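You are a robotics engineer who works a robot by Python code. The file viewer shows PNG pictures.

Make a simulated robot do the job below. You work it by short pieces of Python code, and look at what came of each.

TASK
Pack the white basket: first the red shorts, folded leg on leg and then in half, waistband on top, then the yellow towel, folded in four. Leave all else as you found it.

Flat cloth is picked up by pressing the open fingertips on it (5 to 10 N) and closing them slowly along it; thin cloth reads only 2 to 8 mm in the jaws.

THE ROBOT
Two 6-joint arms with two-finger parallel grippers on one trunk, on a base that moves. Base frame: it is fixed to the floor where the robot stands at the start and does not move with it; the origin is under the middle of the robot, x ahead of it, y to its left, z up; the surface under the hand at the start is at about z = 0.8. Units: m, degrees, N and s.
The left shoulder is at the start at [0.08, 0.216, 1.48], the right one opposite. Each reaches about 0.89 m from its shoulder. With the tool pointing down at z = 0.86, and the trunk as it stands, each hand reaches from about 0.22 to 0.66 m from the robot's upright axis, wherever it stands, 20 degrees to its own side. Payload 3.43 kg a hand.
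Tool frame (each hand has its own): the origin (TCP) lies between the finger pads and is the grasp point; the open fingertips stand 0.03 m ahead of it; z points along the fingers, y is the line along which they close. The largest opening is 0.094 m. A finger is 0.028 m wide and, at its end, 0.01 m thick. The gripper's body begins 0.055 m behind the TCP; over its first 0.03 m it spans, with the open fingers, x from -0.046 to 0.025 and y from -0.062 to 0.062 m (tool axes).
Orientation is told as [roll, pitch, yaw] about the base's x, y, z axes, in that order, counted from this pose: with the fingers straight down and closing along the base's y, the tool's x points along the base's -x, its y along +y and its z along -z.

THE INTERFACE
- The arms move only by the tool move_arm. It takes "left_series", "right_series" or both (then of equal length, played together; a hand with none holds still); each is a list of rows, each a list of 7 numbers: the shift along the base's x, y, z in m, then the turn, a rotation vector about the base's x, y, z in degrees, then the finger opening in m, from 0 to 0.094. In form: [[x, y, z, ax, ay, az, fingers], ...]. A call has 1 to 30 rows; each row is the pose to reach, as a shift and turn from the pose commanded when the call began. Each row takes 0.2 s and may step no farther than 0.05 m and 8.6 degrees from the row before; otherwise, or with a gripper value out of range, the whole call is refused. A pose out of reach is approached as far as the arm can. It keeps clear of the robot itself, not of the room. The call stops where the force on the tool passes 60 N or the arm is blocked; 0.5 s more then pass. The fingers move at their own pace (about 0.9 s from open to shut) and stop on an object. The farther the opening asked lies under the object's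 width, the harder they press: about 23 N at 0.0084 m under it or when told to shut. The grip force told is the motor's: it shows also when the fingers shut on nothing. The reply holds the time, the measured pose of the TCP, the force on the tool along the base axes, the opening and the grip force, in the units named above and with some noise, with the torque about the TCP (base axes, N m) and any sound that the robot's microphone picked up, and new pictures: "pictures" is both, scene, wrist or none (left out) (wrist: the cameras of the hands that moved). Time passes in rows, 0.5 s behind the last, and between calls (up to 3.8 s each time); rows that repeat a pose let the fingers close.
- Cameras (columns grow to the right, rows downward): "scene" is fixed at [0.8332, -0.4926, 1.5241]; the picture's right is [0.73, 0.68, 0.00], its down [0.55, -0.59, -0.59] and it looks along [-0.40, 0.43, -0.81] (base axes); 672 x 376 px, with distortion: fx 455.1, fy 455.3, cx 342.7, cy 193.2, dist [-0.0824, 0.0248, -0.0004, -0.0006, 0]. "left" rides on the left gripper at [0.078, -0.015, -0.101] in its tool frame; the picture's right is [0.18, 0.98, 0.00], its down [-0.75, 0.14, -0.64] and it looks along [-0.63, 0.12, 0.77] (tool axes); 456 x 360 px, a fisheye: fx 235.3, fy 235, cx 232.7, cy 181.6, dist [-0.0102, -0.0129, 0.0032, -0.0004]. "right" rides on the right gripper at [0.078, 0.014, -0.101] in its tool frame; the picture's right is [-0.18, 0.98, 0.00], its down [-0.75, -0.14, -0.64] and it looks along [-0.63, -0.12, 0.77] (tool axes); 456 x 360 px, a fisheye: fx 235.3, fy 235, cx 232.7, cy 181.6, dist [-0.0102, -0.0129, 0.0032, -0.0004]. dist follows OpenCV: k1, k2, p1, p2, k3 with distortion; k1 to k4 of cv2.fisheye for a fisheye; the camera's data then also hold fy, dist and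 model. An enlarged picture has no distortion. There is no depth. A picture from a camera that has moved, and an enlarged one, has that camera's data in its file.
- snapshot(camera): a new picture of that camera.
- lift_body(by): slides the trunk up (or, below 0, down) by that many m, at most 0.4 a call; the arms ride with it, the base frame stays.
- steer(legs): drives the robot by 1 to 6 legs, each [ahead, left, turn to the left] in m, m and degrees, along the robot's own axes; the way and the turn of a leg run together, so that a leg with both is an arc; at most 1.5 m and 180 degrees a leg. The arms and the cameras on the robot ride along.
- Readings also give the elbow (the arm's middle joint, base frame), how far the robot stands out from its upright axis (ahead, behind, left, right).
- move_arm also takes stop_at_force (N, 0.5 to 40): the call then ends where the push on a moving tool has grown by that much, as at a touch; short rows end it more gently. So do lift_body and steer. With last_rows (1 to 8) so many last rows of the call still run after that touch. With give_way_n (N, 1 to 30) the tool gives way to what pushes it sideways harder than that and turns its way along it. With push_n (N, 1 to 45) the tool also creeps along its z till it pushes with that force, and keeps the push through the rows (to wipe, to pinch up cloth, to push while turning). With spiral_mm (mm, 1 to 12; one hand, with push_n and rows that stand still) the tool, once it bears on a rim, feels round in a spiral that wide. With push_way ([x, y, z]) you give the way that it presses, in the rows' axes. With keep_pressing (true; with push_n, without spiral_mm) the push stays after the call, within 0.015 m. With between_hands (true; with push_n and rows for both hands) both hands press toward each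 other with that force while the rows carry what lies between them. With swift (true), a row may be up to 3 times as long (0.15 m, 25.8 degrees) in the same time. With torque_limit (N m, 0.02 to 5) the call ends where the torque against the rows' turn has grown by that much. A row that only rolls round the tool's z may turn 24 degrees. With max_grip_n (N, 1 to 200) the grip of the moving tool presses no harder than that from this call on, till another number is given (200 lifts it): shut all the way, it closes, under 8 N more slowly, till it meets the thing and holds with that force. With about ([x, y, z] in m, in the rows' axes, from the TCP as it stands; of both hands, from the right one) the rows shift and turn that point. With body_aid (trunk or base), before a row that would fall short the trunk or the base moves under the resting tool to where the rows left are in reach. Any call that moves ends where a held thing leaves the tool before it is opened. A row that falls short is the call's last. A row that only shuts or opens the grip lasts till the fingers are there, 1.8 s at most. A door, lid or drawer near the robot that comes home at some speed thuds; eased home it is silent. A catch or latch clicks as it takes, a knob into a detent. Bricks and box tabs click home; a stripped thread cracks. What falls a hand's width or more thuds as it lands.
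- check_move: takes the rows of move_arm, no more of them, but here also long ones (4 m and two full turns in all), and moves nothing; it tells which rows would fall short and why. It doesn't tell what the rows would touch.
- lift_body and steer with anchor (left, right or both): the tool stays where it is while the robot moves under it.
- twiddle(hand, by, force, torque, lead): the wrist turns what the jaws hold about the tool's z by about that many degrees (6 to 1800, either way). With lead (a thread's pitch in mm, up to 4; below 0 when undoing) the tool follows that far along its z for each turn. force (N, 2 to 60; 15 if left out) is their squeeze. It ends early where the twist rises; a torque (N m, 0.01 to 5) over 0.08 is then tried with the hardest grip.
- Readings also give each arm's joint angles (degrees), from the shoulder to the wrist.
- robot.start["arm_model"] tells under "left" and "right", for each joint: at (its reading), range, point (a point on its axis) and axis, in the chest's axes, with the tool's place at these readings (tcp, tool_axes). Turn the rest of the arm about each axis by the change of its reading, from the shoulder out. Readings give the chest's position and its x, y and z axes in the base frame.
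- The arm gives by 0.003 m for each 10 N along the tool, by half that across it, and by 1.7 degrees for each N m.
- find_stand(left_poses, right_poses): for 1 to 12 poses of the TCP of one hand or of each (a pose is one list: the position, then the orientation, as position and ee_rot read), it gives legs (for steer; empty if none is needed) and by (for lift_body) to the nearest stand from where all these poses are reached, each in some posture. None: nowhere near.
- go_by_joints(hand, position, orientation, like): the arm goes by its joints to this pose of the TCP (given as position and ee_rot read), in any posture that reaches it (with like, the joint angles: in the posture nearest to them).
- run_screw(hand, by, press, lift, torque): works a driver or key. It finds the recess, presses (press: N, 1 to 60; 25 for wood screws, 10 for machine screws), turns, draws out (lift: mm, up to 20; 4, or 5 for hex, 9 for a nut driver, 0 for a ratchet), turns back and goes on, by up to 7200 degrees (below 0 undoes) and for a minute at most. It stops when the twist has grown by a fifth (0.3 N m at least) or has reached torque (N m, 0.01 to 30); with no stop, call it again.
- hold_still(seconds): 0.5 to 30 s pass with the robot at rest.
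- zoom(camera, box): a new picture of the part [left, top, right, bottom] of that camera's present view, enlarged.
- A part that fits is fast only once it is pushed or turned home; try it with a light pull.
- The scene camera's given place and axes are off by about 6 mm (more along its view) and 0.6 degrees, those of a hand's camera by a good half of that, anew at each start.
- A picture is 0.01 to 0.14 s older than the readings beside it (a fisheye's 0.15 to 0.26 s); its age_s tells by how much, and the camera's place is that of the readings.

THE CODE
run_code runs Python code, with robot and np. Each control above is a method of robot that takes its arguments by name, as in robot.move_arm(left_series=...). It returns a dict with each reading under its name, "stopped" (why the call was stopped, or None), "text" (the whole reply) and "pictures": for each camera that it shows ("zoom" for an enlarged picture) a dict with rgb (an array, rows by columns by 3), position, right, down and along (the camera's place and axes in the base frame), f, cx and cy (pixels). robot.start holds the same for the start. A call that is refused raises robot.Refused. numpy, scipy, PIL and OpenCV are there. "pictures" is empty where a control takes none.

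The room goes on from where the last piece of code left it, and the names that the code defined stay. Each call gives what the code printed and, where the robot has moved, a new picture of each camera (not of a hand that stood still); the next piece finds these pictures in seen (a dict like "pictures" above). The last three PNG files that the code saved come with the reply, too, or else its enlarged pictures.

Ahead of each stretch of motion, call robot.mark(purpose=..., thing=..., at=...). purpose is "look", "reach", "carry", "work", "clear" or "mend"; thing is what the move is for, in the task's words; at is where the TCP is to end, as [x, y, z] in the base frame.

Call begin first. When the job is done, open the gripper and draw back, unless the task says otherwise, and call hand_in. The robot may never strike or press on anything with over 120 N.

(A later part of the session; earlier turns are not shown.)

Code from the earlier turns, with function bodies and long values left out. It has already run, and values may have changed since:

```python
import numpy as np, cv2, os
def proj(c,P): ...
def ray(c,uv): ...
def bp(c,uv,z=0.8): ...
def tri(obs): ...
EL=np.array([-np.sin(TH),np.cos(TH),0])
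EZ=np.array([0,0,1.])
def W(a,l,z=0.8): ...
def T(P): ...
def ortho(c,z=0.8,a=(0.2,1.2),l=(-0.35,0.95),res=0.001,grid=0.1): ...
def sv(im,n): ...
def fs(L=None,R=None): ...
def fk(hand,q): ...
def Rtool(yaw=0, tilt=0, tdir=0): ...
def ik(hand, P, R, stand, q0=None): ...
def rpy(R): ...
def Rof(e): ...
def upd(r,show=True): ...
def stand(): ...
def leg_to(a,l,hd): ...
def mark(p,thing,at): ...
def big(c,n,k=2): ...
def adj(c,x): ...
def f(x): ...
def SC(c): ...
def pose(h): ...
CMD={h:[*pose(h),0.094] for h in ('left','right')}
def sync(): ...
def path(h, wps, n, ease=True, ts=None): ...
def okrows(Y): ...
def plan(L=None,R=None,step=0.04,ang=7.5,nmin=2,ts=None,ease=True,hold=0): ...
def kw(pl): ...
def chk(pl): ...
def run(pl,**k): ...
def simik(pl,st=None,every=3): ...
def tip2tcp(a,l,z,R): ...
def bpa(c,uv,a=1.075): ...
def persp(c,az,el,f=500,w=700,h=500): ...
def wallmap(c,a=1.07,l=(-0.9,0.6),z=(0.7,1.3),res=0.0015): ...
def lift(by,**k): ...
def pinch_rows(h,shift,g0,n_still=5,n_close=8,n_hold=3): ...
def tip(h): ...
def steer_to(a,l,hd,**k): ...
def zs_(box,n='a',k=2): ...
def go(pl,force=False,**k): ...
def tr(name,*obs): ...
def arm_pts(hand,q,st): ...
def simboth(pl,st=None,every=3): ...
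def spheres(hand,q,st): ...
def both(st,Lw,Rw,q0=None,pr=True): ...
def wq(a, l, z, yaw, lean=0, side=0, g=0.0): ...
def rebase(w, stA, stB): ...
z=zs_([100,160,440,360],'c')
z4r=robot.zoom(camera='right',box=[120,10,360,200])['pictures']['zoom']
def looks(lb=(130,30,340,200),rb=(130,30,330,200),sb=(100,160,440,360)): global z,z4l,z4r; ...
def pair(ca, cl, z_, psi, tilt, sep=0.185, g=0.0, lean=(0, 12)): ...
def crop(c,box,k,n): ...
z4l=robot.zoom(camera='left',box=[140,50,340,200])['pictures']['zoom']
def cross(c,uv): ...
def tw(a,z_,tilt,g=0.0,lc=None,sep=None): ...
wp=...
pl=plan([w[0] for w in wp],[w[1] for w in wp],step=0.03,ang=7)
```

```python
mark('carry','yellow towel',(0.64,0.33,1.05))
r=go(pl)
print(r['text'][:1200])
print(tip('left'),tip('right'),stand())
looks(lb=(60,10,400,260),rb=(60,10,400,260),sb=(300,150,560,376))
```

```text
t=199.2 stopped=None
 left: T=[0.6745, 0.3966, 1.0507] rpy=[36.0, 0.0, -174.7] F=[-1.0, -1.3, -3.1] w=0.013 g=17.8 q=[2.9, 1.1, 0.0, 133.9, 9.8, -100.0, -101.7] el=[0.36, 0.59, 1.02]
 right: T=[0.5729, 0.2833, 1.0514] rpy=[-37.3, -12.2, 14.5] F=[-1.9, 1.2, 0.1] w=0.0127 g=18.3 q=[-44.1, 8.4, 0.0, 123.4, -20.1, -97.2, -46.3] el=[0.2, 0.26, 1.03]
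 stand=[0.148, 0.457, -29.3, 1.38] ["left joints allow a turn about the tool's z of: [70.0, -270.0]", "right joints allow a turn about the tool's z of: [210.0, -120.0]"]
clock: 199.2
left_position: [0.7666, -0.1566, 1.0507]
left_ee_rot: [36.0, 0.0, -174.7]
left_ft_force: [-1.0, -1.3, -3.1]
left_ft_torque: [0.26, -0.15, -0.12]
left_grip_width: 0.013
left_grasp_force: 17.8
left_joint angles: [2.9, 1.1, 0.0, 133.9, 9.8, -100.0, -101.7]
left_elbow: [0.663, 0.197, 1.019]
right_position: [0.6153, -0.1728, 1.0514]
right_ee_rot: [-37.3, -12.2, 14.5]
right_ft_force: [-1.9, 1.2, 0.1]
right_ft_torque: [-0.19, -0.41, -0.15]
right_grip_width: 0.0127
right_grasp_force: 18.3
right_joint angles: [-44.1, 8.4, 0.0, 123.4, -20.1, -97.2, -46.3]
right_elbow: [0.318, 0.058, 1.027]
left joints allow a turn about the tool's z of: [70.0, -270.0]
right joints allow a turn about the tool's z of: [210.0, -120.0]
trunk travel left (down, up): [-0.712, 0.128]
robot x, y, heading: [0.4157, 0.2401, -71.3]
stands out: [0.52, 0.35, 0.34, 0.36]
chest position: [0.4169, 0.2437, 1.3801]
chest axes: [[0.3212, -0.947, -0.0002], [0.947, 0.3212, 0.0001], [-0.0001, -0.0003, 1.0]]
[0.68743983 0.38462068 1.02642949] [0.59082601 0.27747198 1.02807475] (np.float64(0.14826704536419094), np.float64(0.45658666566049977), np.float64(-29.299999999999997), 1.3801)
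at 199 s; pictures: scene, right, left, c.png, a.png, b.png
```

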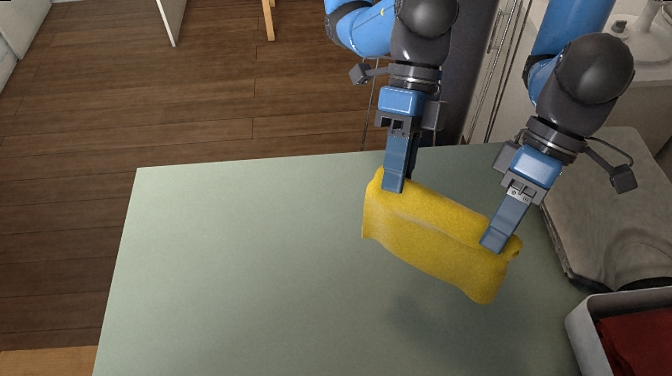

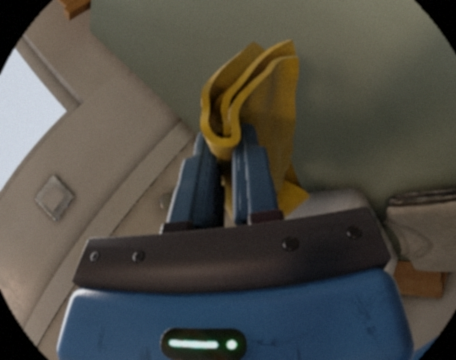

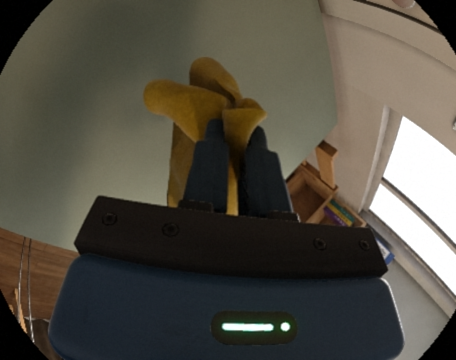

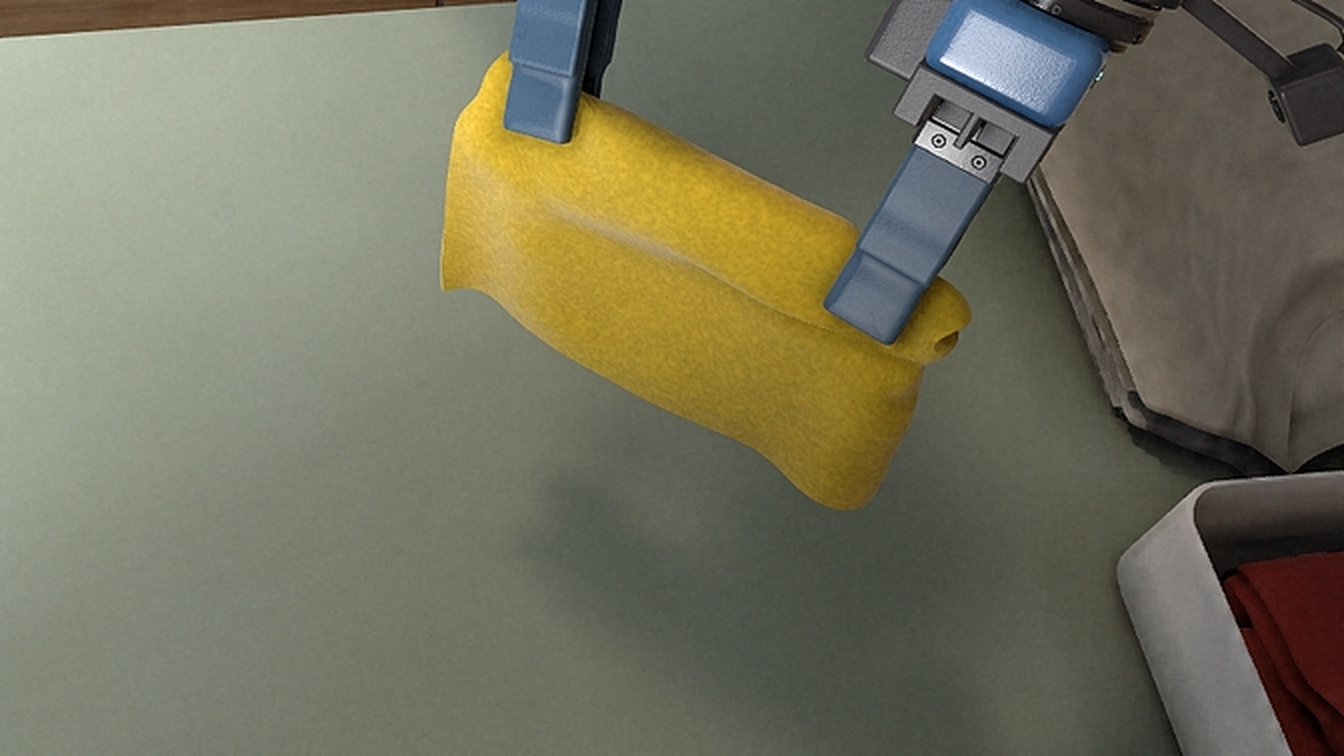

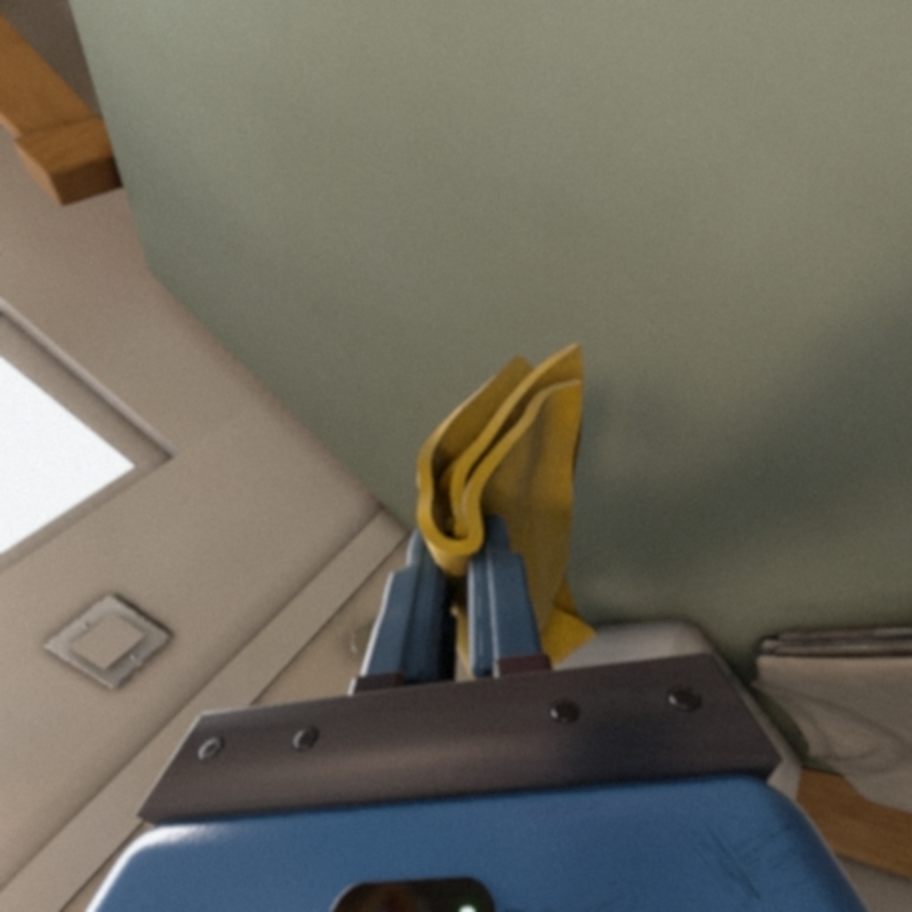

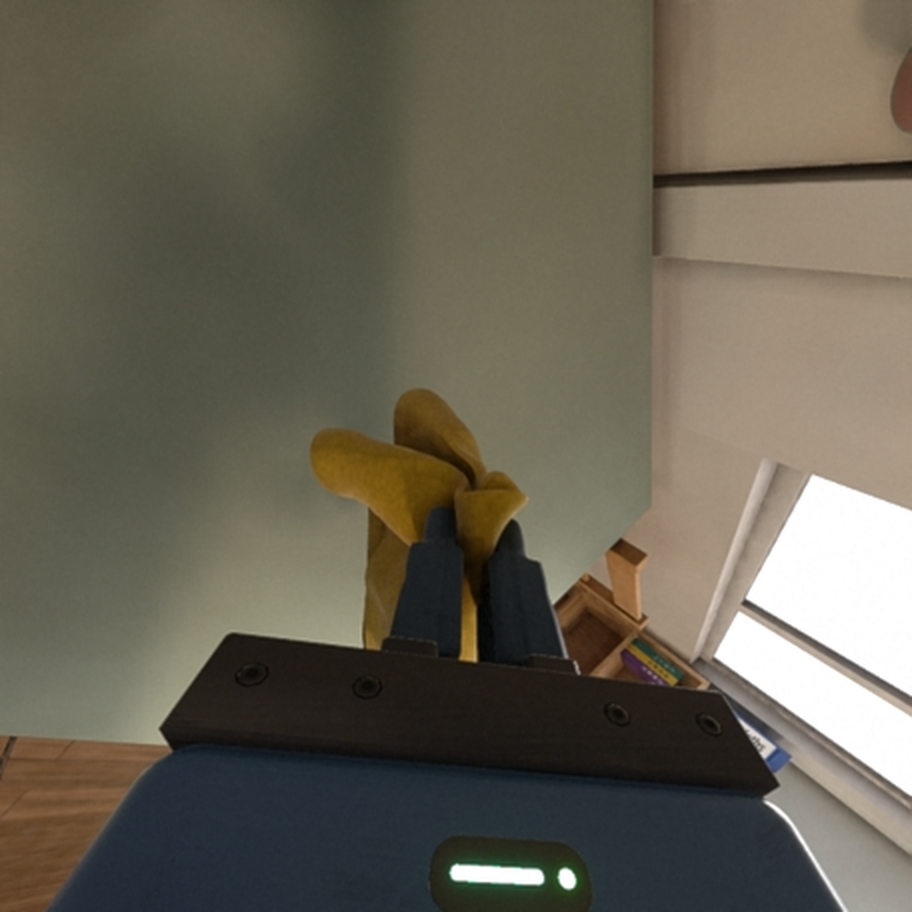

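```python
mark('carry','yellow towel',(0.625,0.70,1.05))
r=steer_to(0.175,0.46,14)
print(r['text'][:500])
print(tip('left'),tip('right'),stand())
looks(lb=(60,10,400,260),rb=(60,10,400,260),sb=(440,150,672,376))
```

```text
leg [2.70e-02 7.00e-03 4.33e+01]
t=202.1 stopped=None
 left: T=[0.6016, 0.7794, 1.0505] rpy=[36.3, -0.3, -131.2] F=[0.3, -1.4, -1.9] w=0.0127 g=18.0 q=[3.1, 0.9, 0.0, 133.9, 10.0, -99.6, -101.4] el=[0.24, 0.71, 1.02]
 right: T=[0.6056, 0.6268, 1.0512] rpy=[-37.5, -12.0, 58.2] F=[-0.7, 0.7, 1.6] w=0.0123 g=17.3 q=[-44.1, 8.3, 0.0, 123.4, -20.2, -97.0, -46.8] el=[0.35, 0.35, 1.03]
 stand=[0.173, 0.463, 13.8, 1.38] []
clock: 202.1
left_position: [0.9686, 0.1766, 1.0505]
left_ee_rot: [36.3, -0.3, -131.2]
left_ft_force: [0.3, -1.4, -1.9]
left_ft_torque: [0.18, 0.14, -0.21]
left_grip_width: 0.0127
left_grasp_force: 18.0
left_joint angles: [3.1, 0.9, 0.0, 133.9, 10.0, -99.6, -101.4]
left_elbow: [0.65, 0.364, 1.018]
right_position: [0.8695, 0.0606, 1.0512]
right_ee_rot: [-37.5, -12.0, 58.2]
right_ft_force: [-0.7, 0.7, 1.6]
right_ft_torque: [0.1, -0.28, -0.4]
right_grip_width: 0.0123
right_grasp_force: 17.3
right_j
[0.61940204 0.77948067 1.02632248] [0.62271303 0.63494793 1.0279195 ] (np.float64(0.17309168569628633), np.float64(0.4627912794584812), np.float64(13.8), 1.38)
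at 202 s; pictures: scene, right, left, c.png, a.png, b.png
```

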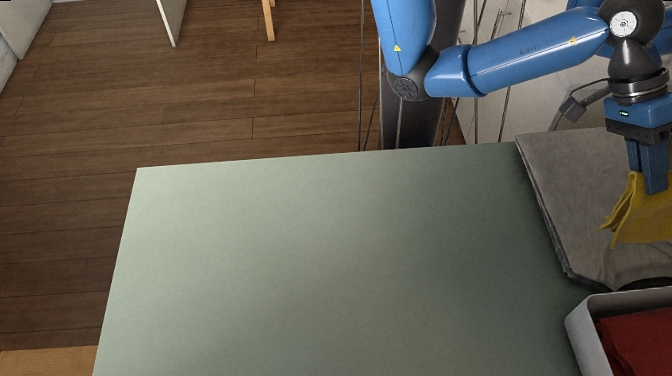

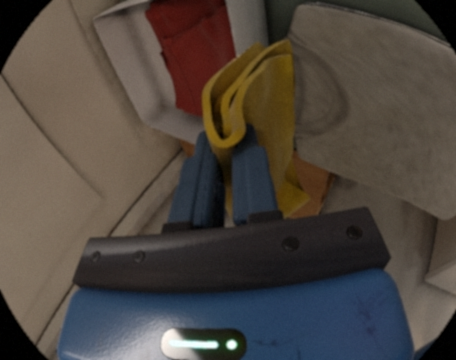

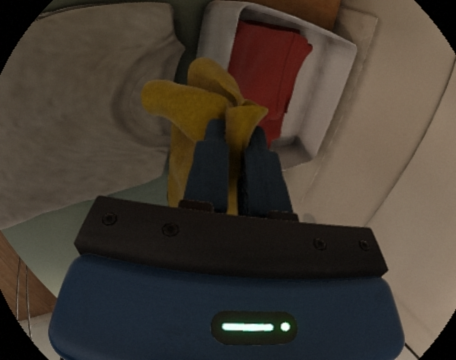

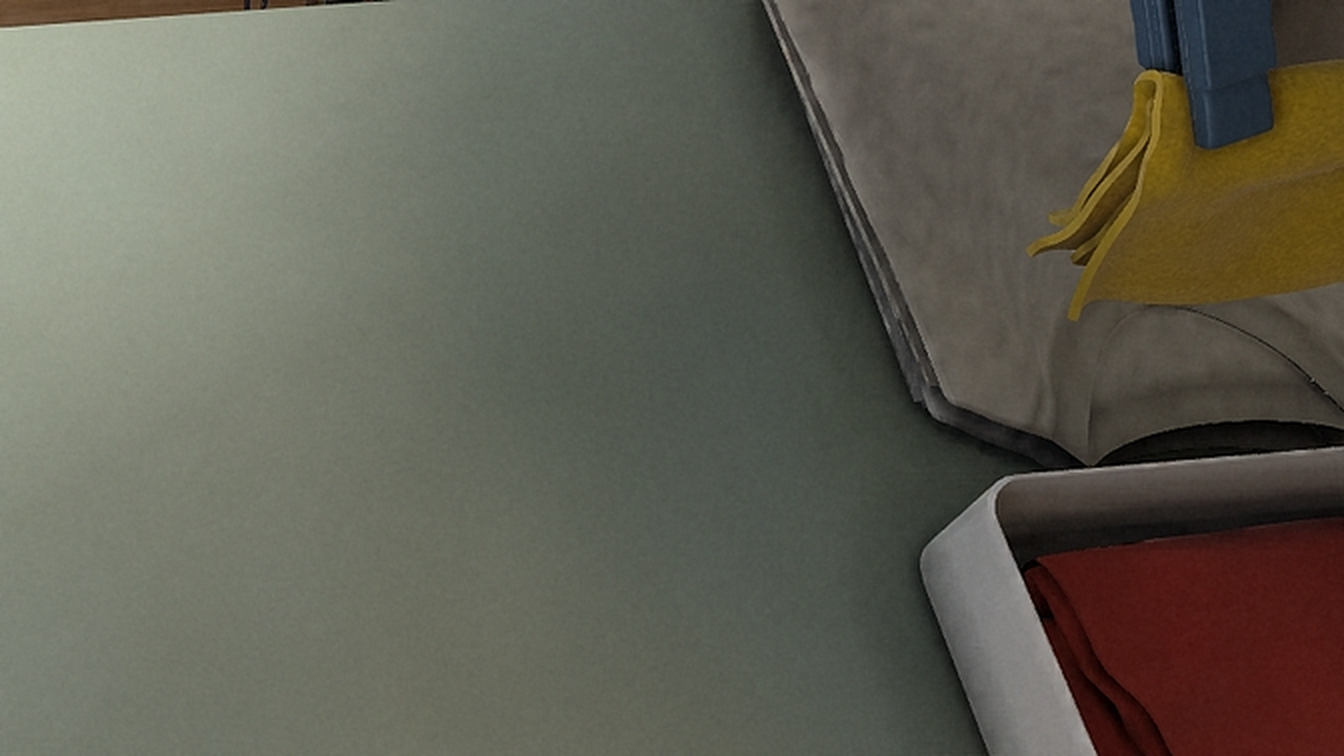

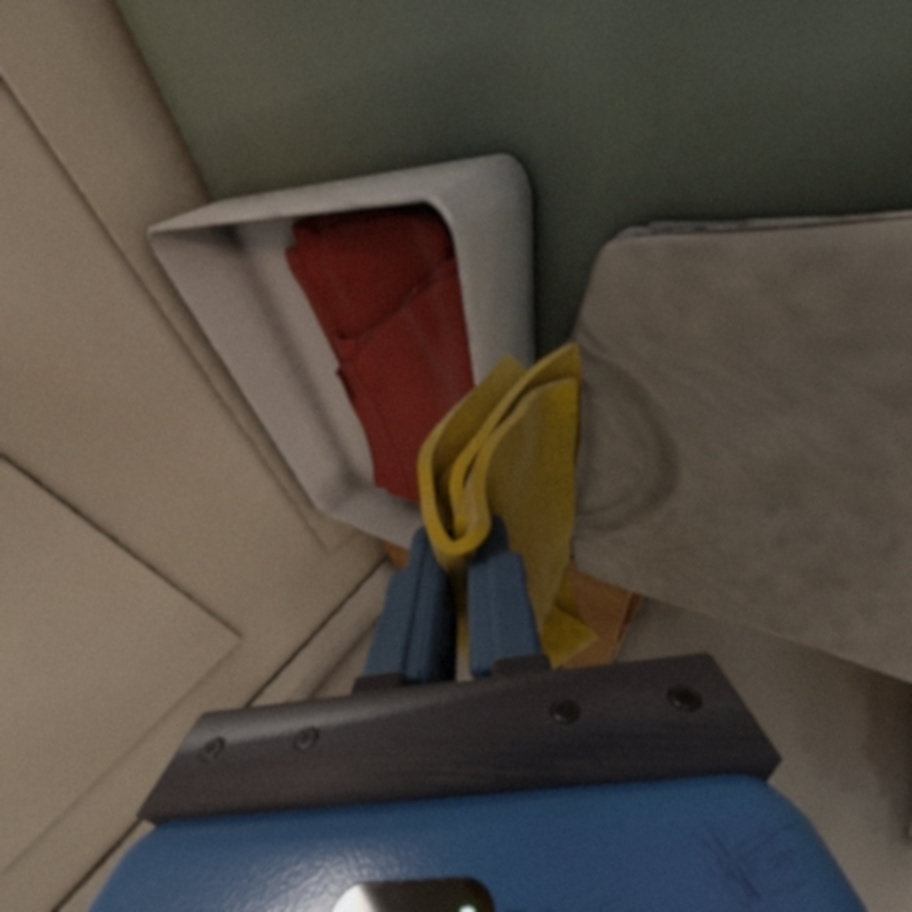

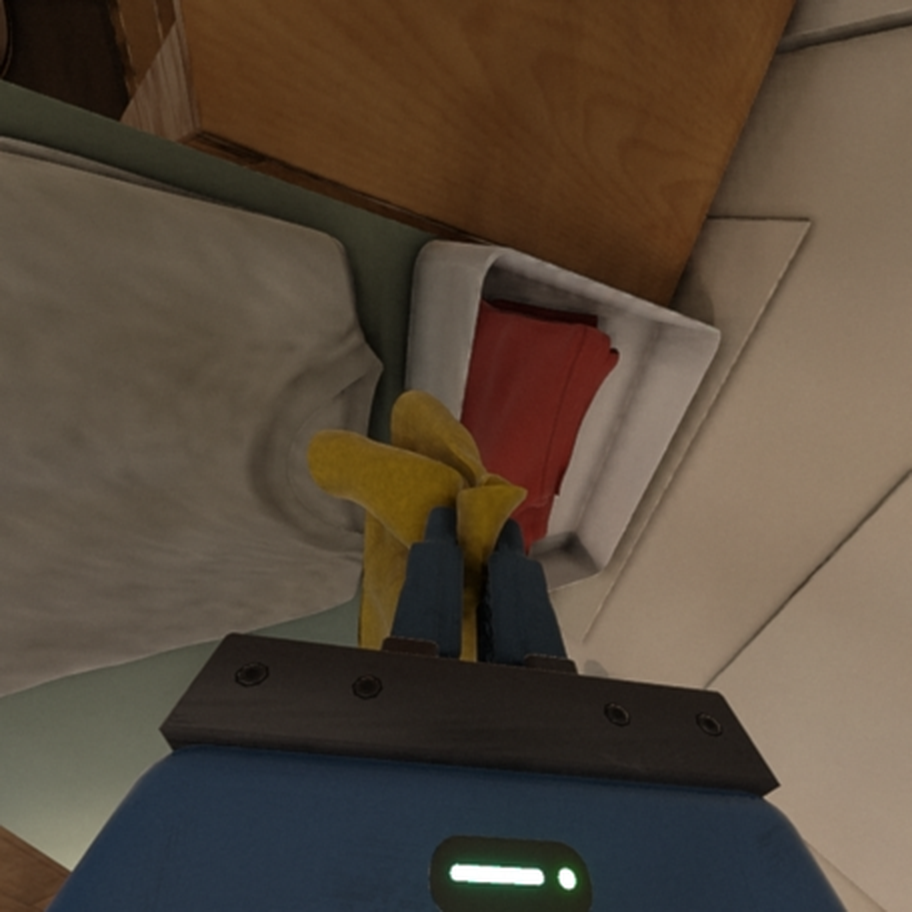

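```python
def ray(c,u,v):
    d=np.array(c['along'])+np.array(c['right'])*(u-c['cx'])/c['f']+np.array(c['down'])*(v-c['cy'])/c['f']
    return np.array(c['position']),d/np.linalg.norm(d)
print(z['rgb'].shape,z4l['rgb'].shape,z4r['rgb'].shape)
def atl(c,u,v,l,sc):
    o,d=ray(c,u/sc,v/sc); t=(l-T(o)[1])/(d@EL); return T(o+t*d).round(3)
sc=1344/z['rgb'].shape[1]
for p in [(1150,72),(1052,220),(1030,250),(1075,262),(1075,318)]:
    print('scene',p,[atl(z,*p,l,sc).tolist() for l in (0.59,0.605)])
sc=912/z4l['rgb'].shape[1]
for p in [(525,497),(312,455),(415,392)]:
    print('left',p,[atl(z4l,*p,l,sc).tolist() for l in (0.80,0.815)])
for p in [(455,560),(578,345),(580,382),(515,357)]:
    print('right',p,[atl(z4r,*p,l,sc).tolist() for l in (0.59,0.605)])
```

```text
(378, 672, 3) (456, 456, 3) (456, 456, 3)
scene (1150, 72) [[0.618, 0.59, 1.062], [0.606, 0.605, 1.046]]
scene (1052, 220) [[0.628, 0.59, 0.968], [0.616, 0.605, 0.947]]
scene (1030, 250) [[0.629, 0.59, 0.944], [0.617, 0.605, 0.923]]
scene (1075, 262) [[0.651, 0.59, 0.969], [0.64, 0.605, 0.948]]
scene (1075, 318) [[0.669, 0.59, 0.951], [0.659, 0.605, 0.93]]
left (525, 497) [[0.645, 0.8, 1.025], [0.614, 0.815, 1.051]]
left (312, 455) [[0.576, 0.8, 0.974], [0.563, 0.815, 1.013]]
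left (415, 392) [[0.685, 0.8, 0.864], [0.644, 0.815, 0.932]]
right (455, 560) [[0.593, 0.59, 1.064], [0.604, 0.605, 1.054]]
right (578, 345) [[0.612, 0.59, 0.955], [0.627, 0.605, 0.92]]
right (580, 382) [[0.6, 0.59, 0.98], [0.612, 0.605, 0.951]]
right (515, 357) [[0.631, 0.59, 0.968], [0.65, 0.605, 0.937]]
at 202 s; pictures: none, as the robot has not moved
```

```python
def ray(c,uv):
    uv=np.atleast_2d(np.array(uv,float))
    K=np.array([[c['f'],0,c['cx']],[0,c.get('fy',c['f']),c['cy']],[0,0,1.]])
    d=c.get('dist')
    if d is None or not np.any(d): xy=(uv-[c['cx'],c['cy']])/[K[0,0],K[1,1]]
    elif len(d)==4: xy=cv2.fisheye.undistortPoints(uv[:,None,:],K,np.array(d,float))[:,0]
    else: xy=cv2.undistortPoints(uv[:,None,:],K,np.array(d,float))[:,0]
    r=np.array(c['along'])+xy[:,:1]*np.array(c['right'])+xy[:,1:]*np.array(c['down'])
    return r/np.linalg.norm(r,axis=1,keepdims=True)
print(proj(z,bp(z,(300,200))),proj(seen['left'],bp(seen['left'],(300,100))))
PP=lambda a,l,z_,tilt,g=0.0,psi=90: pair(a,l,z_,psi,tilt,sep=0.144,g=g,lean=(0,15))
wp=[PP(0.72,0.722,1.025,36),PP(0.85,0.735,1.005,36),PP(0.925,0.735,0.952,36)]
pl=plan([w[0] for w in wp],[w[1] for w in wp],step=0.04,ang=7)
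print(len(pl['left']),robot.check_move(**kw(pl))['text']); simboth(pl)
wp2=wp+[PP(0.888,0.735,0.927,34),PP(0.852,0.735,0.893,28),PP(0.822,0.735,0.852,20)]
pl2=plan([w[0] for w in wp2],[w[1] for w in wp2],step=0.04,ang=7)
print(len(pl2['left']),robot.check_move(**kw(pl2))['text']); simboth(pl2)
```

```text
[299.94325688 200.03072886] [299.98408681  99.99303483]
11 every row is in reach
[0.17, 0.46, 13.8, 1.38] err 0.0 0.0 clr 0.065 22 22 [2, 11, 0, 121, 9, -97, -102] [-37, 16, 0, 113, -16, -93, -50] el [0.3, 0.72, 1.03] [0.39, 0.38, 1.04]
[0.17, 0.46, 13.8, 1.38] err 0.0 0.0 clr 0.064 22 22 [0, 25, 0, 97, 8, -87, -101] [-28, 27, 0, 93, -11, -83, -55] el [0.38, 0.74, 1.07] [0.45, 0.4, 1.07]
[0.17, 0.46, 13.8, 1.38] err 0.0 0.0 clr 0.065 22 22 [-2, 38, 0, 69, 7, -71, -102] [-22, 37, 0, 69, -8, -68, -59] el [0.45, 0.74, 1.12] [0.5, 0.42, 1.11]
[0.17, 0.46, 13.8, 1.38] err 0.0 0.0 clr 0.065 22 22 [-3, 44, 0, 52, 7, -61, -103] [-20, 42, 0, 54, -7, -58, -59] el [0.47, 0.75, 1.15] [0.53, 0.42, 1.14]
18 every row is in reach
[0.17, 0.46, 13.8, 1.38] err 0.0 0.0 clr 0.065 22 22 [2, 9, 0, 124, 9, -98, -102] [-38, 14, 0, 115, -17, -94, -50] el [0.29, 0.72, 1.03] [0.38, 0.37, 1.04]
[0.17, 0.46, 13.8, 1.38] err 0.0 0.0 clr 0.064 22 22 [1, 19, 0, 108, 8, -92, -101] [-31, 22, 0, 102, -13, -87, -53] el [0.35, 0.73, 1.05] [0.42, 0.39, 1.06]
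[0.17, 0.46, 13.8, 1.38] err 0.0 0.0 clr 0.065 22 22 [-1, 32, 0, 84, 8, -81, -102] [-25, 32, 0, 82, -9, -76, -57] el [0.42, 0.74, 1.09] [0.48, 0.41, 1.09]
[0.17, 0.46, 13.8, 1.38] err 0.0 0.0 clr 0.065 22 22 [-3, 44, 0, 51, 8, -60, -103] [-20, 42, 0, 54, -7, -58, -59] el [0.47, 0.75, 1.15] [0.53, 0.42, 1.14]
[0.17, 0.46, 13.8, 1.38] err 0.0 0.0 clr 0.065 22 22 [-2, 35, 0, 62, 6, -68, -103] [-23, 34, 0, 62, -4, -64, -57] el [0.43, 0.74, 1.1] [0.49, 0.41, 1.1]
[0.17, 0.46, 13.8, 1.38] err 0.0 0.0 clr 0.065 22 22 [-2, 35, 0, 56, 4, -72, -103] [-23, 34, 0, 56, 1, -65, -56] el [0.43, 0.74, 1.1] [0.49, 0.41, 1.1]
at 204 s; pictures: scene
```

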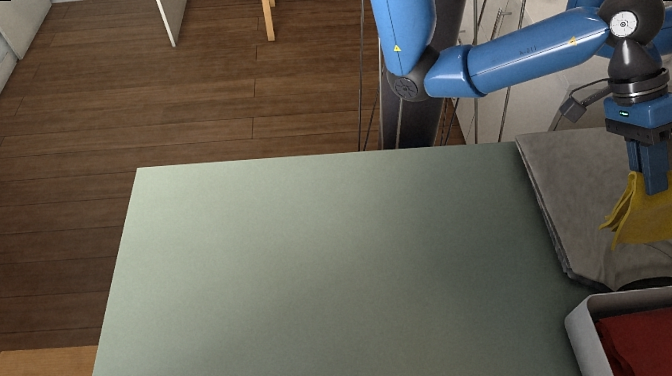

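```python
mark('carry','yellow towel',(0.91,0.735,0.976))
r=go(pl)
print(r['text'][:400])
print(tip('left'),tip('right'),stand())
looks(lb=(90,0,370,230),rb=(90,0,370,230),sb=(500,220,672,376))
```

```text
t=206.7 stopped=None
 left: T=[0.9065, 0.8071, 0.9768] rpy=[36.0, 0.0, -131.8] F=[-0.2, -2.9, -2.2] w=0.0127 g=18.7 q=[-3.0, 44.0, 0.0, 52.1, 7.3, -60.8, -102.4] el=[0.47, 0.75, 1.14]
 right: T=[0.9073, 0.6553, 0.9761] rpy=[-36.9, -12.2, 56.8] F=[-1.1, 0.4, -0.9] w=0.0123 g=18.1 q=[-19.9, 41.5, 0.0, 55.6, -6.8, -59.1, -59.3] el=[0.53, 0.42, 1.13]
 stand=[0.173, 0.463, 13.8, 1.38] ["left joints allow a turn about the tool's z of: [70.0, -270.0]", "right joints allow a turn about the tool's z of: [230.0, -110.0]"]
clock: 206.7
left_position: [1.2137, -0.0068, 0.9768]
left_ee_rot: [36.0, 0.0, -131.8]
left_ft_force: [-0.2, -2.9, -2.2]
left_ft_torque: [0.26, -0.01, -0.06]
left_grip_width: 0.0127
left_grasp_force: 18.7
left_joint angles: [-3.0, 44.0, 0.0, 52.1, 7.3, -60.8, -102.4]
left_elbow: [0.85, 0.238, 1.145]
right_position: [1.1127, -0.1201, 0.9761]
right_ee_rot: [-36.9, -12.2, 56.8]
right_ft_force: [-1.1,
[0.92413841 0.80713198 0.95252949] [0.9242848  0.66305572 0.95265127] (np.float64(0.17309168569628633), np.float64(0.4627912794584812), np.float64(13.8), 1.3801)
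at 207 s; pictures: scene, right, left, c.png, a.png, b.png
```

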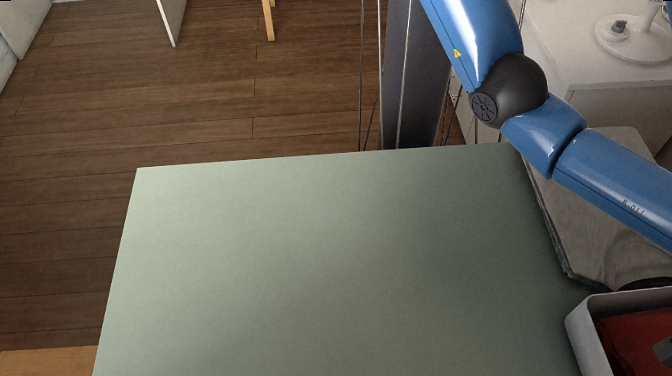

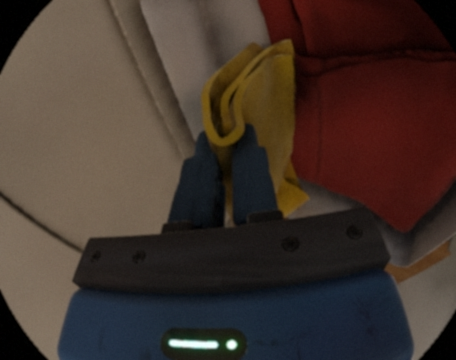

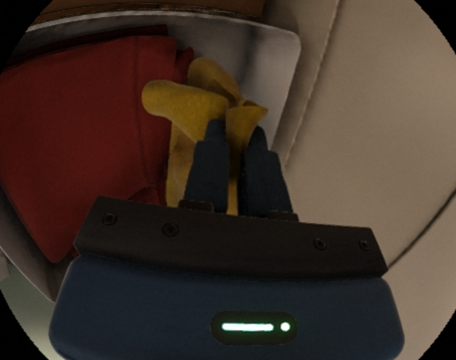

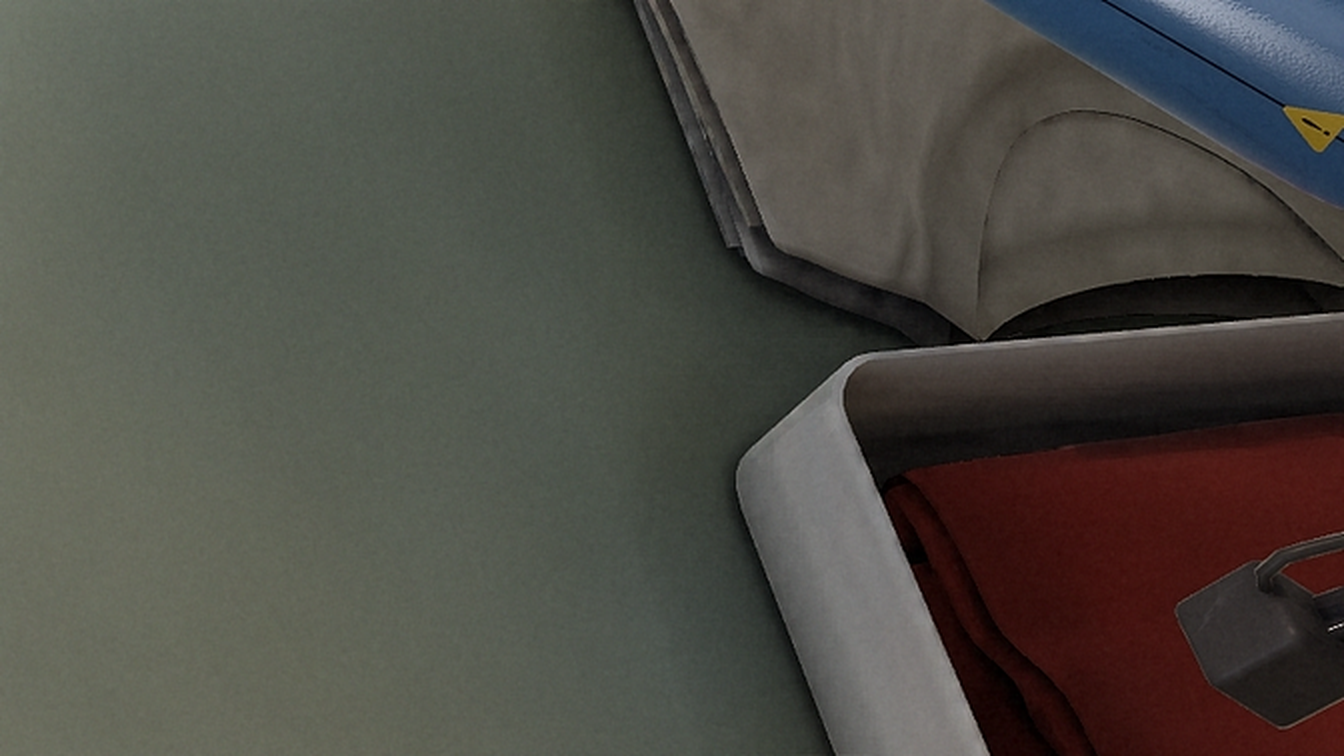

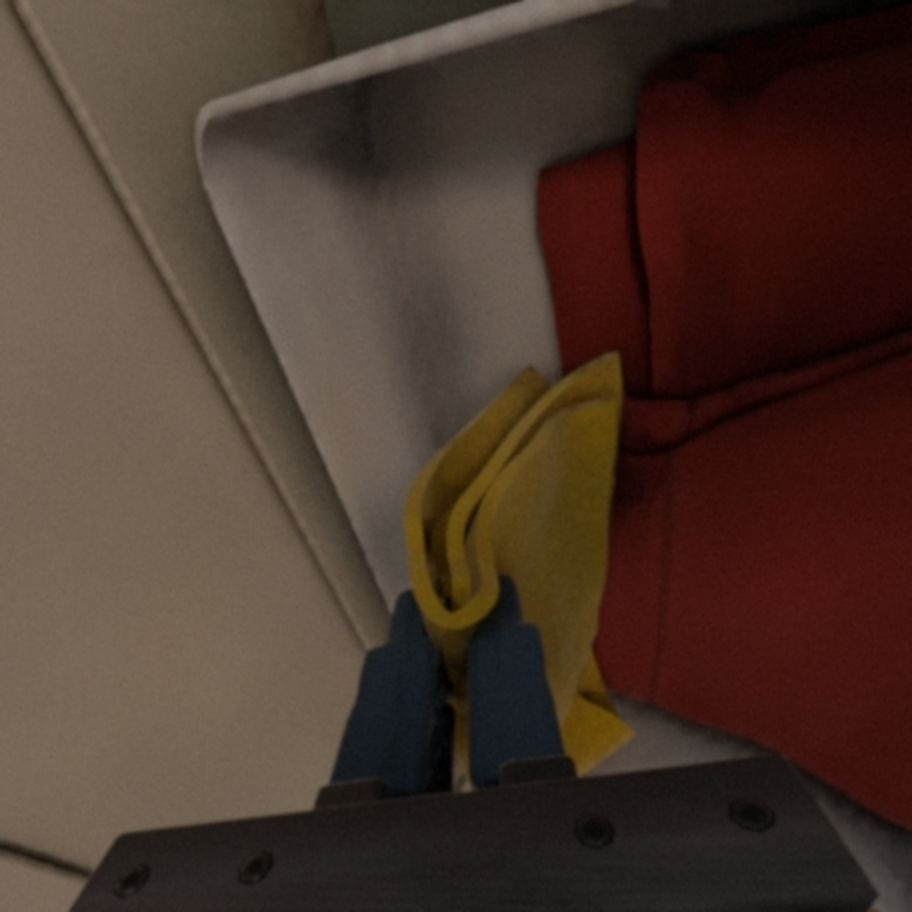

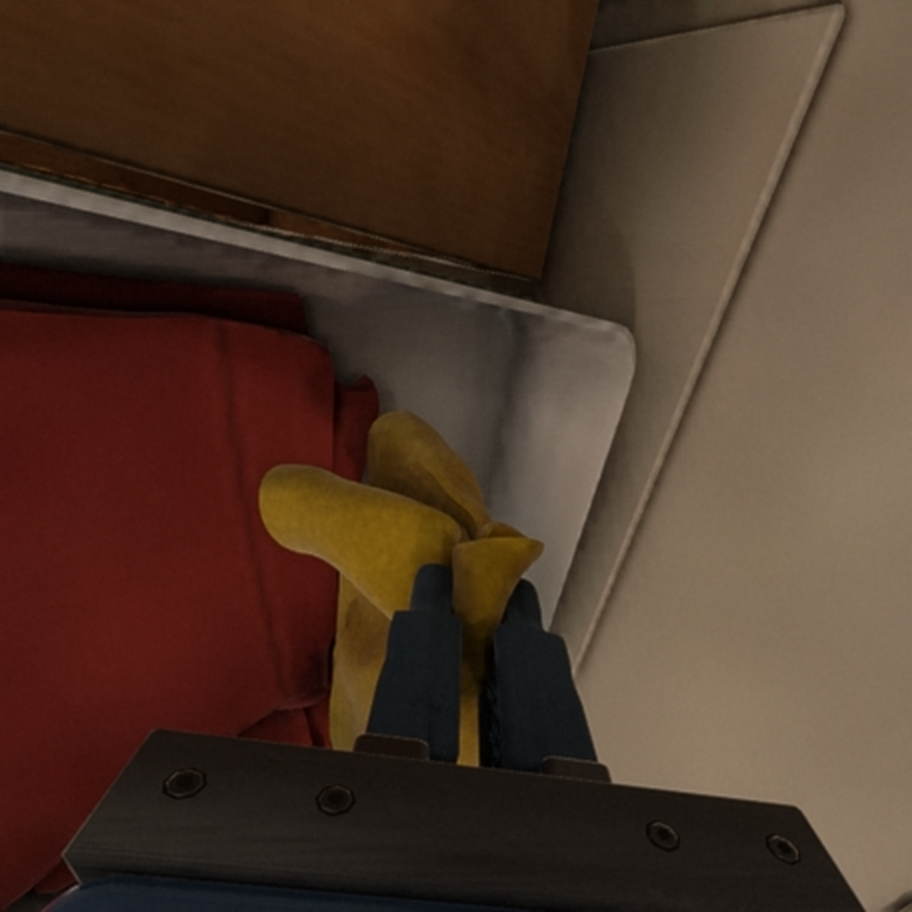

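```python
def atl2(c,u,v,l):
    d=ray(c,(u/2-0.25,v/2-0.25))[0]; o=np.array(c['position']); t=(l-T(o)[1])/(d@EL); return T(o+t*d).round(3)
try:
    tr('flare',(z4l,(262,490)),(z4r,(632,735)))
    tr('flare2',(z4l,(275,470)),(z4r,(632,735)))
    tr('flare3',(z4l,(290,545)),(z4r,(632,735)))
except Exception as e: print(e)
for l in (0.81,0.82,0.83,0.84): print(l,atl2(z4l,262,490,l),atl2(z4l,395,413,l),atl2(z4r,632,735,l))
for l in (0.62,0.63,0.64): print(l,atl2(z4r,618,353,l),atl2(z4r,620,400,l),atl2(z4r,530,368,l))
```

```text
flare [0.8875 0.8216 0.8781] [[0.4, 0.0], [0.2, 0.0]]
flare2 [0.8906 0.8274 0.8756] [[-3.4, -0.2], [-1.8, -0.2]]
flare3 [0.8887 0.8066 0.8879] [[-5.2, -0.0], [-3.1, -0.3]]
0.81 [0.897 0.81  0.847] [1.035 0.81  0.709] [0.886 0.81  0.885]
0.82 [0.889 0.82  0.874] [1.008 0.82  0.755] [0.887 0.82  0.879]
0.83 [0.88  0.83  0.901] [0.981 0.83  0.8  ] [0.889 0.83  0.873]
0.84 [0.872 0.84  0.928] [0.955 0.84  0.845] [0.89  0.84  0.868]
0.62 [0.912 0.62  0.876] [0.9   0.62  0.901] [0.934 0.62  0.888]
0.63 [0.921 0.63  0.852] [0.908 0.63  0.881] [0.947 0.63  0.867]
0.64 [0.931 0.64  0.829] [0.916 0.64  0.862] [0.96  0.64  0.845]
at 207 s; pictures: none, as the robot has not moved
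```

```python
wp=[PP(0.905,0.735,0.922,36),PP(0.85,0.735,0.894,29),PP(0.806,0.735,0.851,19)]
pl=plan([w[0] for w in wp],[w[1] for w in wp],step=0.02,ang=5)
print(len(pl['left']))
mark('carry','yellow towel',(0.796,0.735,0.879))
r=go(pl)
print(r['text'][:400])
print(tip('left'),tip('right'),stand())
looks(lb=(120,0,400,230),rb=(60,0,340,230),sb=(540,250,672,376))
```

```text
11
t=209.8 stopped=None
 left: T=[0.7968, 0.8079, 0.8796] rpy=[19.0, -0.3, -132.1] F=[0.5, -1.6, -1.7] w=0.0127 g=17.8 q=[-1.7, 32.1, 0.0, 61.0, 4.4, -74.6, -102.8] el=[0.42, 0.74, 1.09]
 right: T=[0.7964, 0.6564, 0.8783] rpy=[-19.7, -13.9, 53.3] F=[-0.4, -1.3, 2.4] w=0.0122 g=17.7 q=[-23.6, 31.7, 0.0, 60.4, 0.6, -68.1, -55.4] el=[0.48, 0.41, 1.09]
 stand=[0.173, 0.463, 13.8, 1.38] ["left joints allow a turn about the tool's z of: [70.0, -270.0]", "right joints allow a turn about the tool's z of: [220.0, -110.0]"]
clock: 209.8
left_position: [1.1327, 0.0672, 0.8796]
left_ee_rot: [19.0, -0.3, -132.1]
left_ft_force: [0.5, -1.6, -1.7]
left_ft_torque: [0.17, -0.03, 0.08]
left_grip_width: 0.0127
left_grasp_force: 17.8
left_joint angles: [-1.7, 32.1, 0.0, 61.0, 4.4, -74.6, -102.8]
left_elbow: [0.806, 0.271, 1.093]
right_position: [1.0311, -0.0451, 0.8783]
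right_ee_rot: [-19.7, -13.9, 53.3]
right_ft_force: [-0.4, 
[0.80656134 0.807698   0.85123483] [0.80587731 0.66411489 0.85088297] (np.float64(0.17309168569628633), np.float64(0.4627912794584812), np.float64(13.8), 1.3801)
at 210 s; pictures: scene, right, left, c.png, a.png, b.png
```

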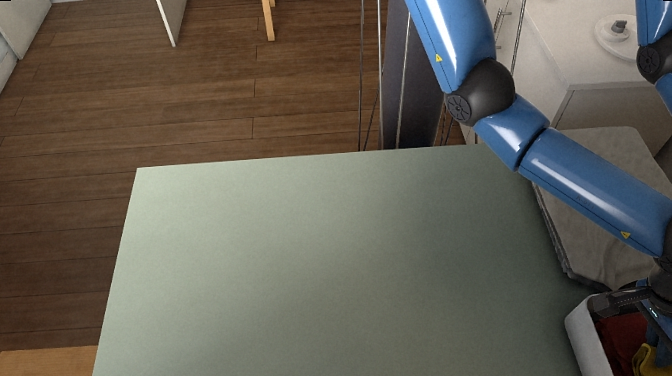

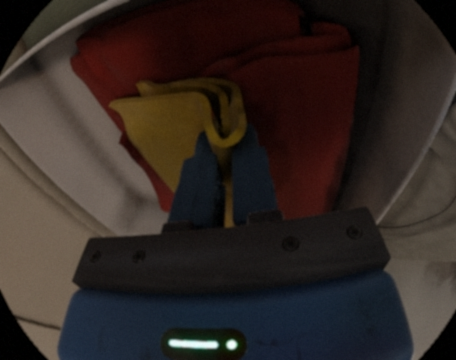

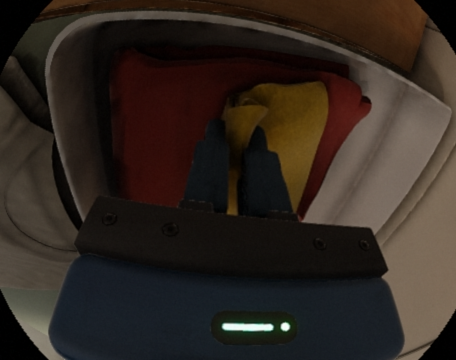

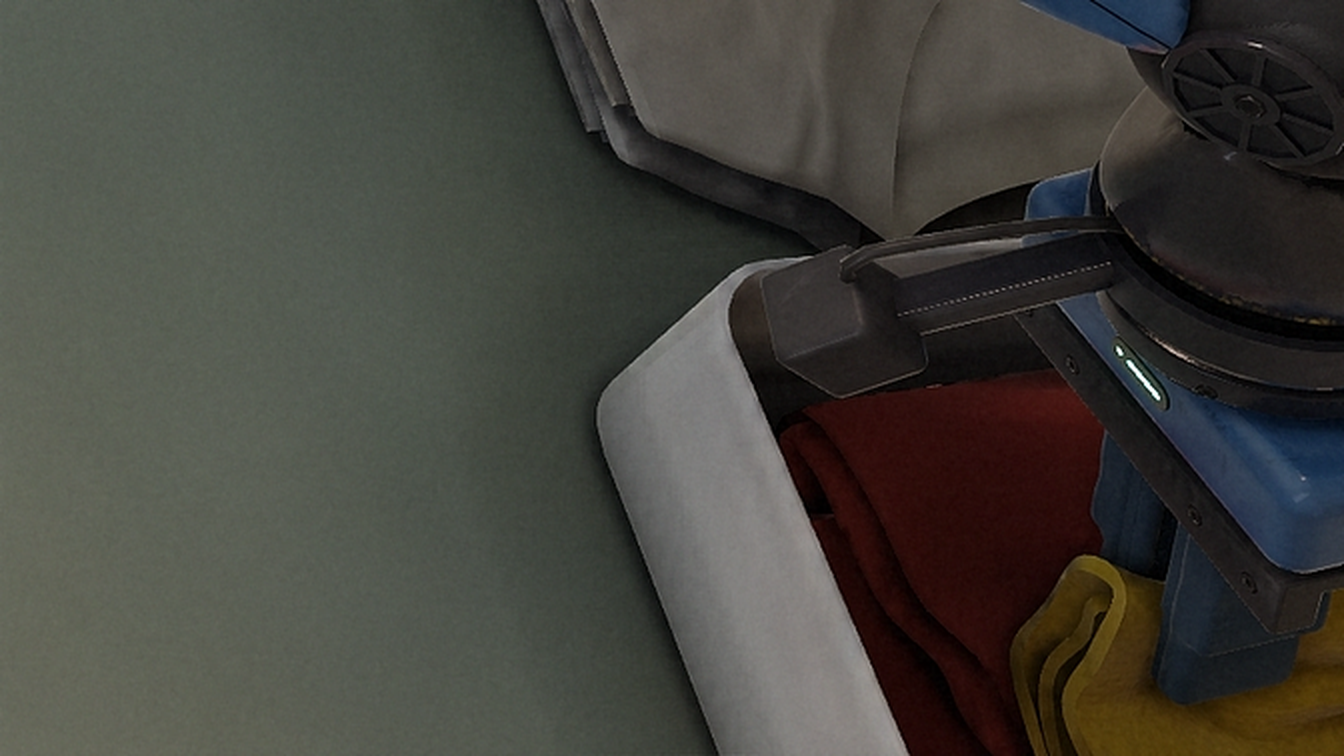

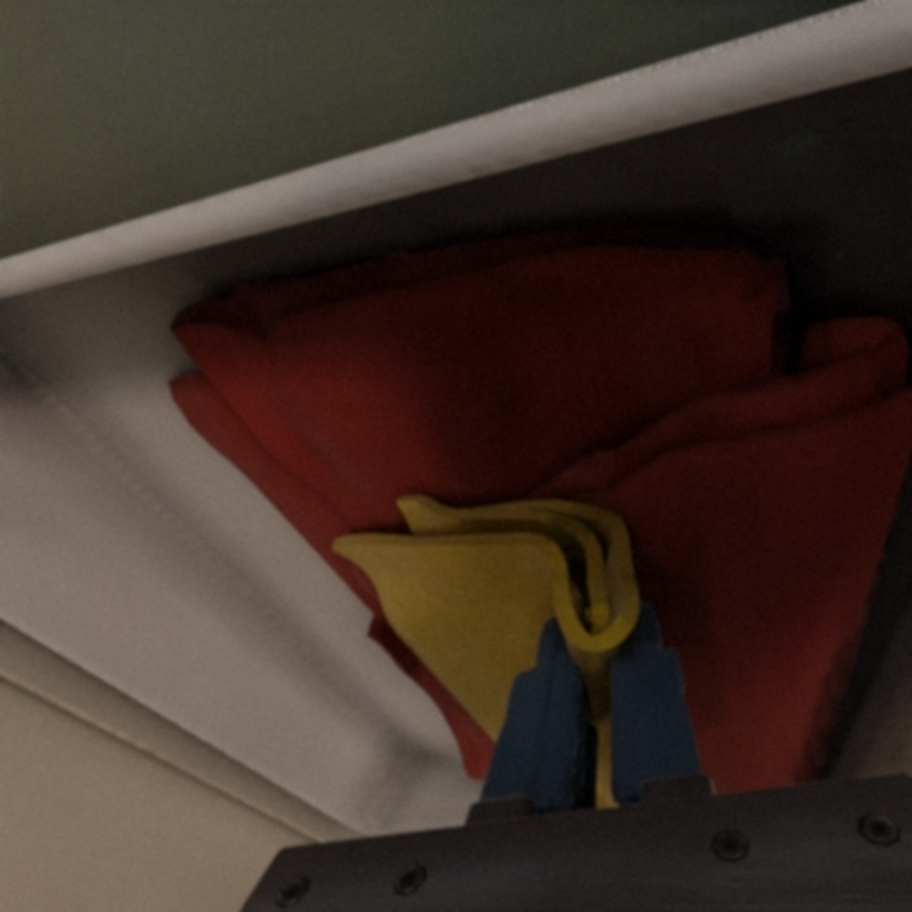

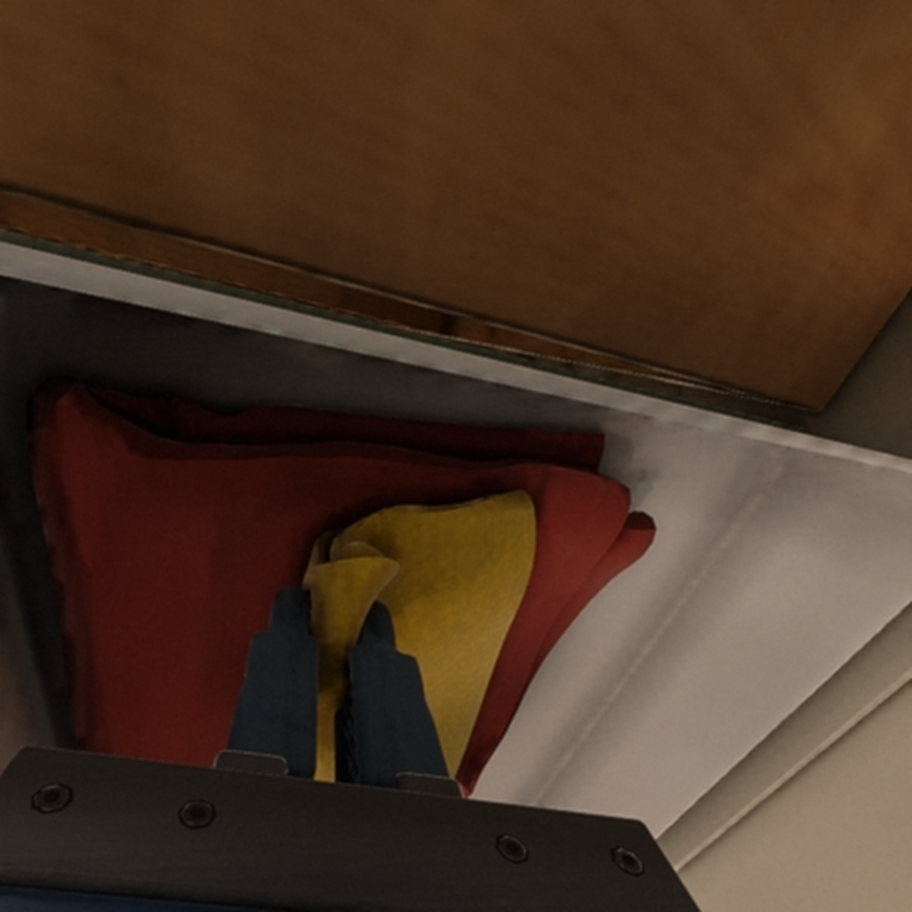

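```python
op=0.05
wp=[PP(0.794,0.735,0.854,19,op),PP(0.785,0.735,0.89,19,op),PP(0.77,0.735,0.96,20,op),PP(0.745,0.735,1.04,22,op)]
pl=plan([w[0] for w in wp],[w[1] for w in wp],step=0.035,ang=5)
for h in pl:
    Y=pl[h]; Y[:,6]=np.maximum(Y[:,6],op); pl[h]=np.vstack([[0,0,0,0,0,0,op],Y])
print(np.round(pl['left'],3))
mark('clear','yellow towel',(0.734,0.735,1.068))
r=go(pl)
print(r['text'][:400])
print(tip('left'),tip('right'),stand())
looks(lb=(170,20,400,220),rb=(60,20,290,220),sb=(540,250,672,376))
```

```text
[[ 0.     0.     0.     0.     0.     0.     0.05 ]
 [-0.01   0.009  0.005 -0.     0.     0.     0.05 ]
 [-0.014  0.013  0.029 -0.     0.     0.     0.05 ]
 [-0.019  0.017  0.059 -0.084 -0.093 -0.     0.05 ]
 [-0.024  0.021  0.091 -0.437 -0.485 -0.     0.05 ]
 [-0.03   0.027  0.122 -0.841 -0.934 -0.     0.05 ]
 [-0.036  0.033  0.15  -1.277 -1.418 -0.     0.05 ]
 [-0.042  0.038  0.173 -1.691 -1.878 -0.     0.05 ]
 [-0.046  0.042  0.188 -2.007 -2.229 -0.     0.05 ]]
t=212.8 stopped=None
 left: T=[0.7335, 0.8082, 1.0679] rpy=[21.8, -0.3, -131.9] F=[1.0, -0.5, -2.6] w=0.0496 g=0.1 q=[0.3, 28.8, 0.0, 101.7, 5.8, -109.2, -101.2] el=[0.4, 0.74, 1.08]
 right: T=[0.7339, 0.6554, 1.0669] rpy=[-22.6, -13.7, 53.6] F=[-2.7, 1.0, -1.2] w=0.0503 g=0.2 q=[-28.7, 29.8, 0.0, 98.3, -3.4, -102.1, -51.6] el=[0.46, 0.42, 1.08]
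 stand=[0.173, 0.463, 13.8, 1.38] ["left joints allow a turn about the tool's z of: [70.0, -270.0]", "right joints allow a turn about the tool's z of: [220.0, -120.0]"]
clock: 212.8
left_position: [1.0859, 0.1098, 1.0679]
left_ee_rot: [21.8, -0.3, -131.9]
left_ft_force: [1.0, -0.5, -2.6]
left_ft_torque: [0.17, 0.03, 0.04]
left_grip_width: 0.0496
left_grasp_force: 0.1
left_joint angles: [0.3, 28.8, 0.0, 101.7, 5.8, -109.2, -101.2]
left_elbow: [0.794, 0.285, 1.081]
right_position: [0.9839, -0.004, 1.0669]
right_ee_rot: [-22.6, -13.7, 53.6]
right_ft_force: [-2.7, 1.
[0.7446517  0.80807983 1.04004581] [0.74469045 0.66303828 1.03999168] (np.float64(0.17309168569628633), np.float64(0.4627912794584812), np.float64(13.8), 1.3801)
at 213 s; pictures: scene, right, left, c.png, a.png, b.png
```

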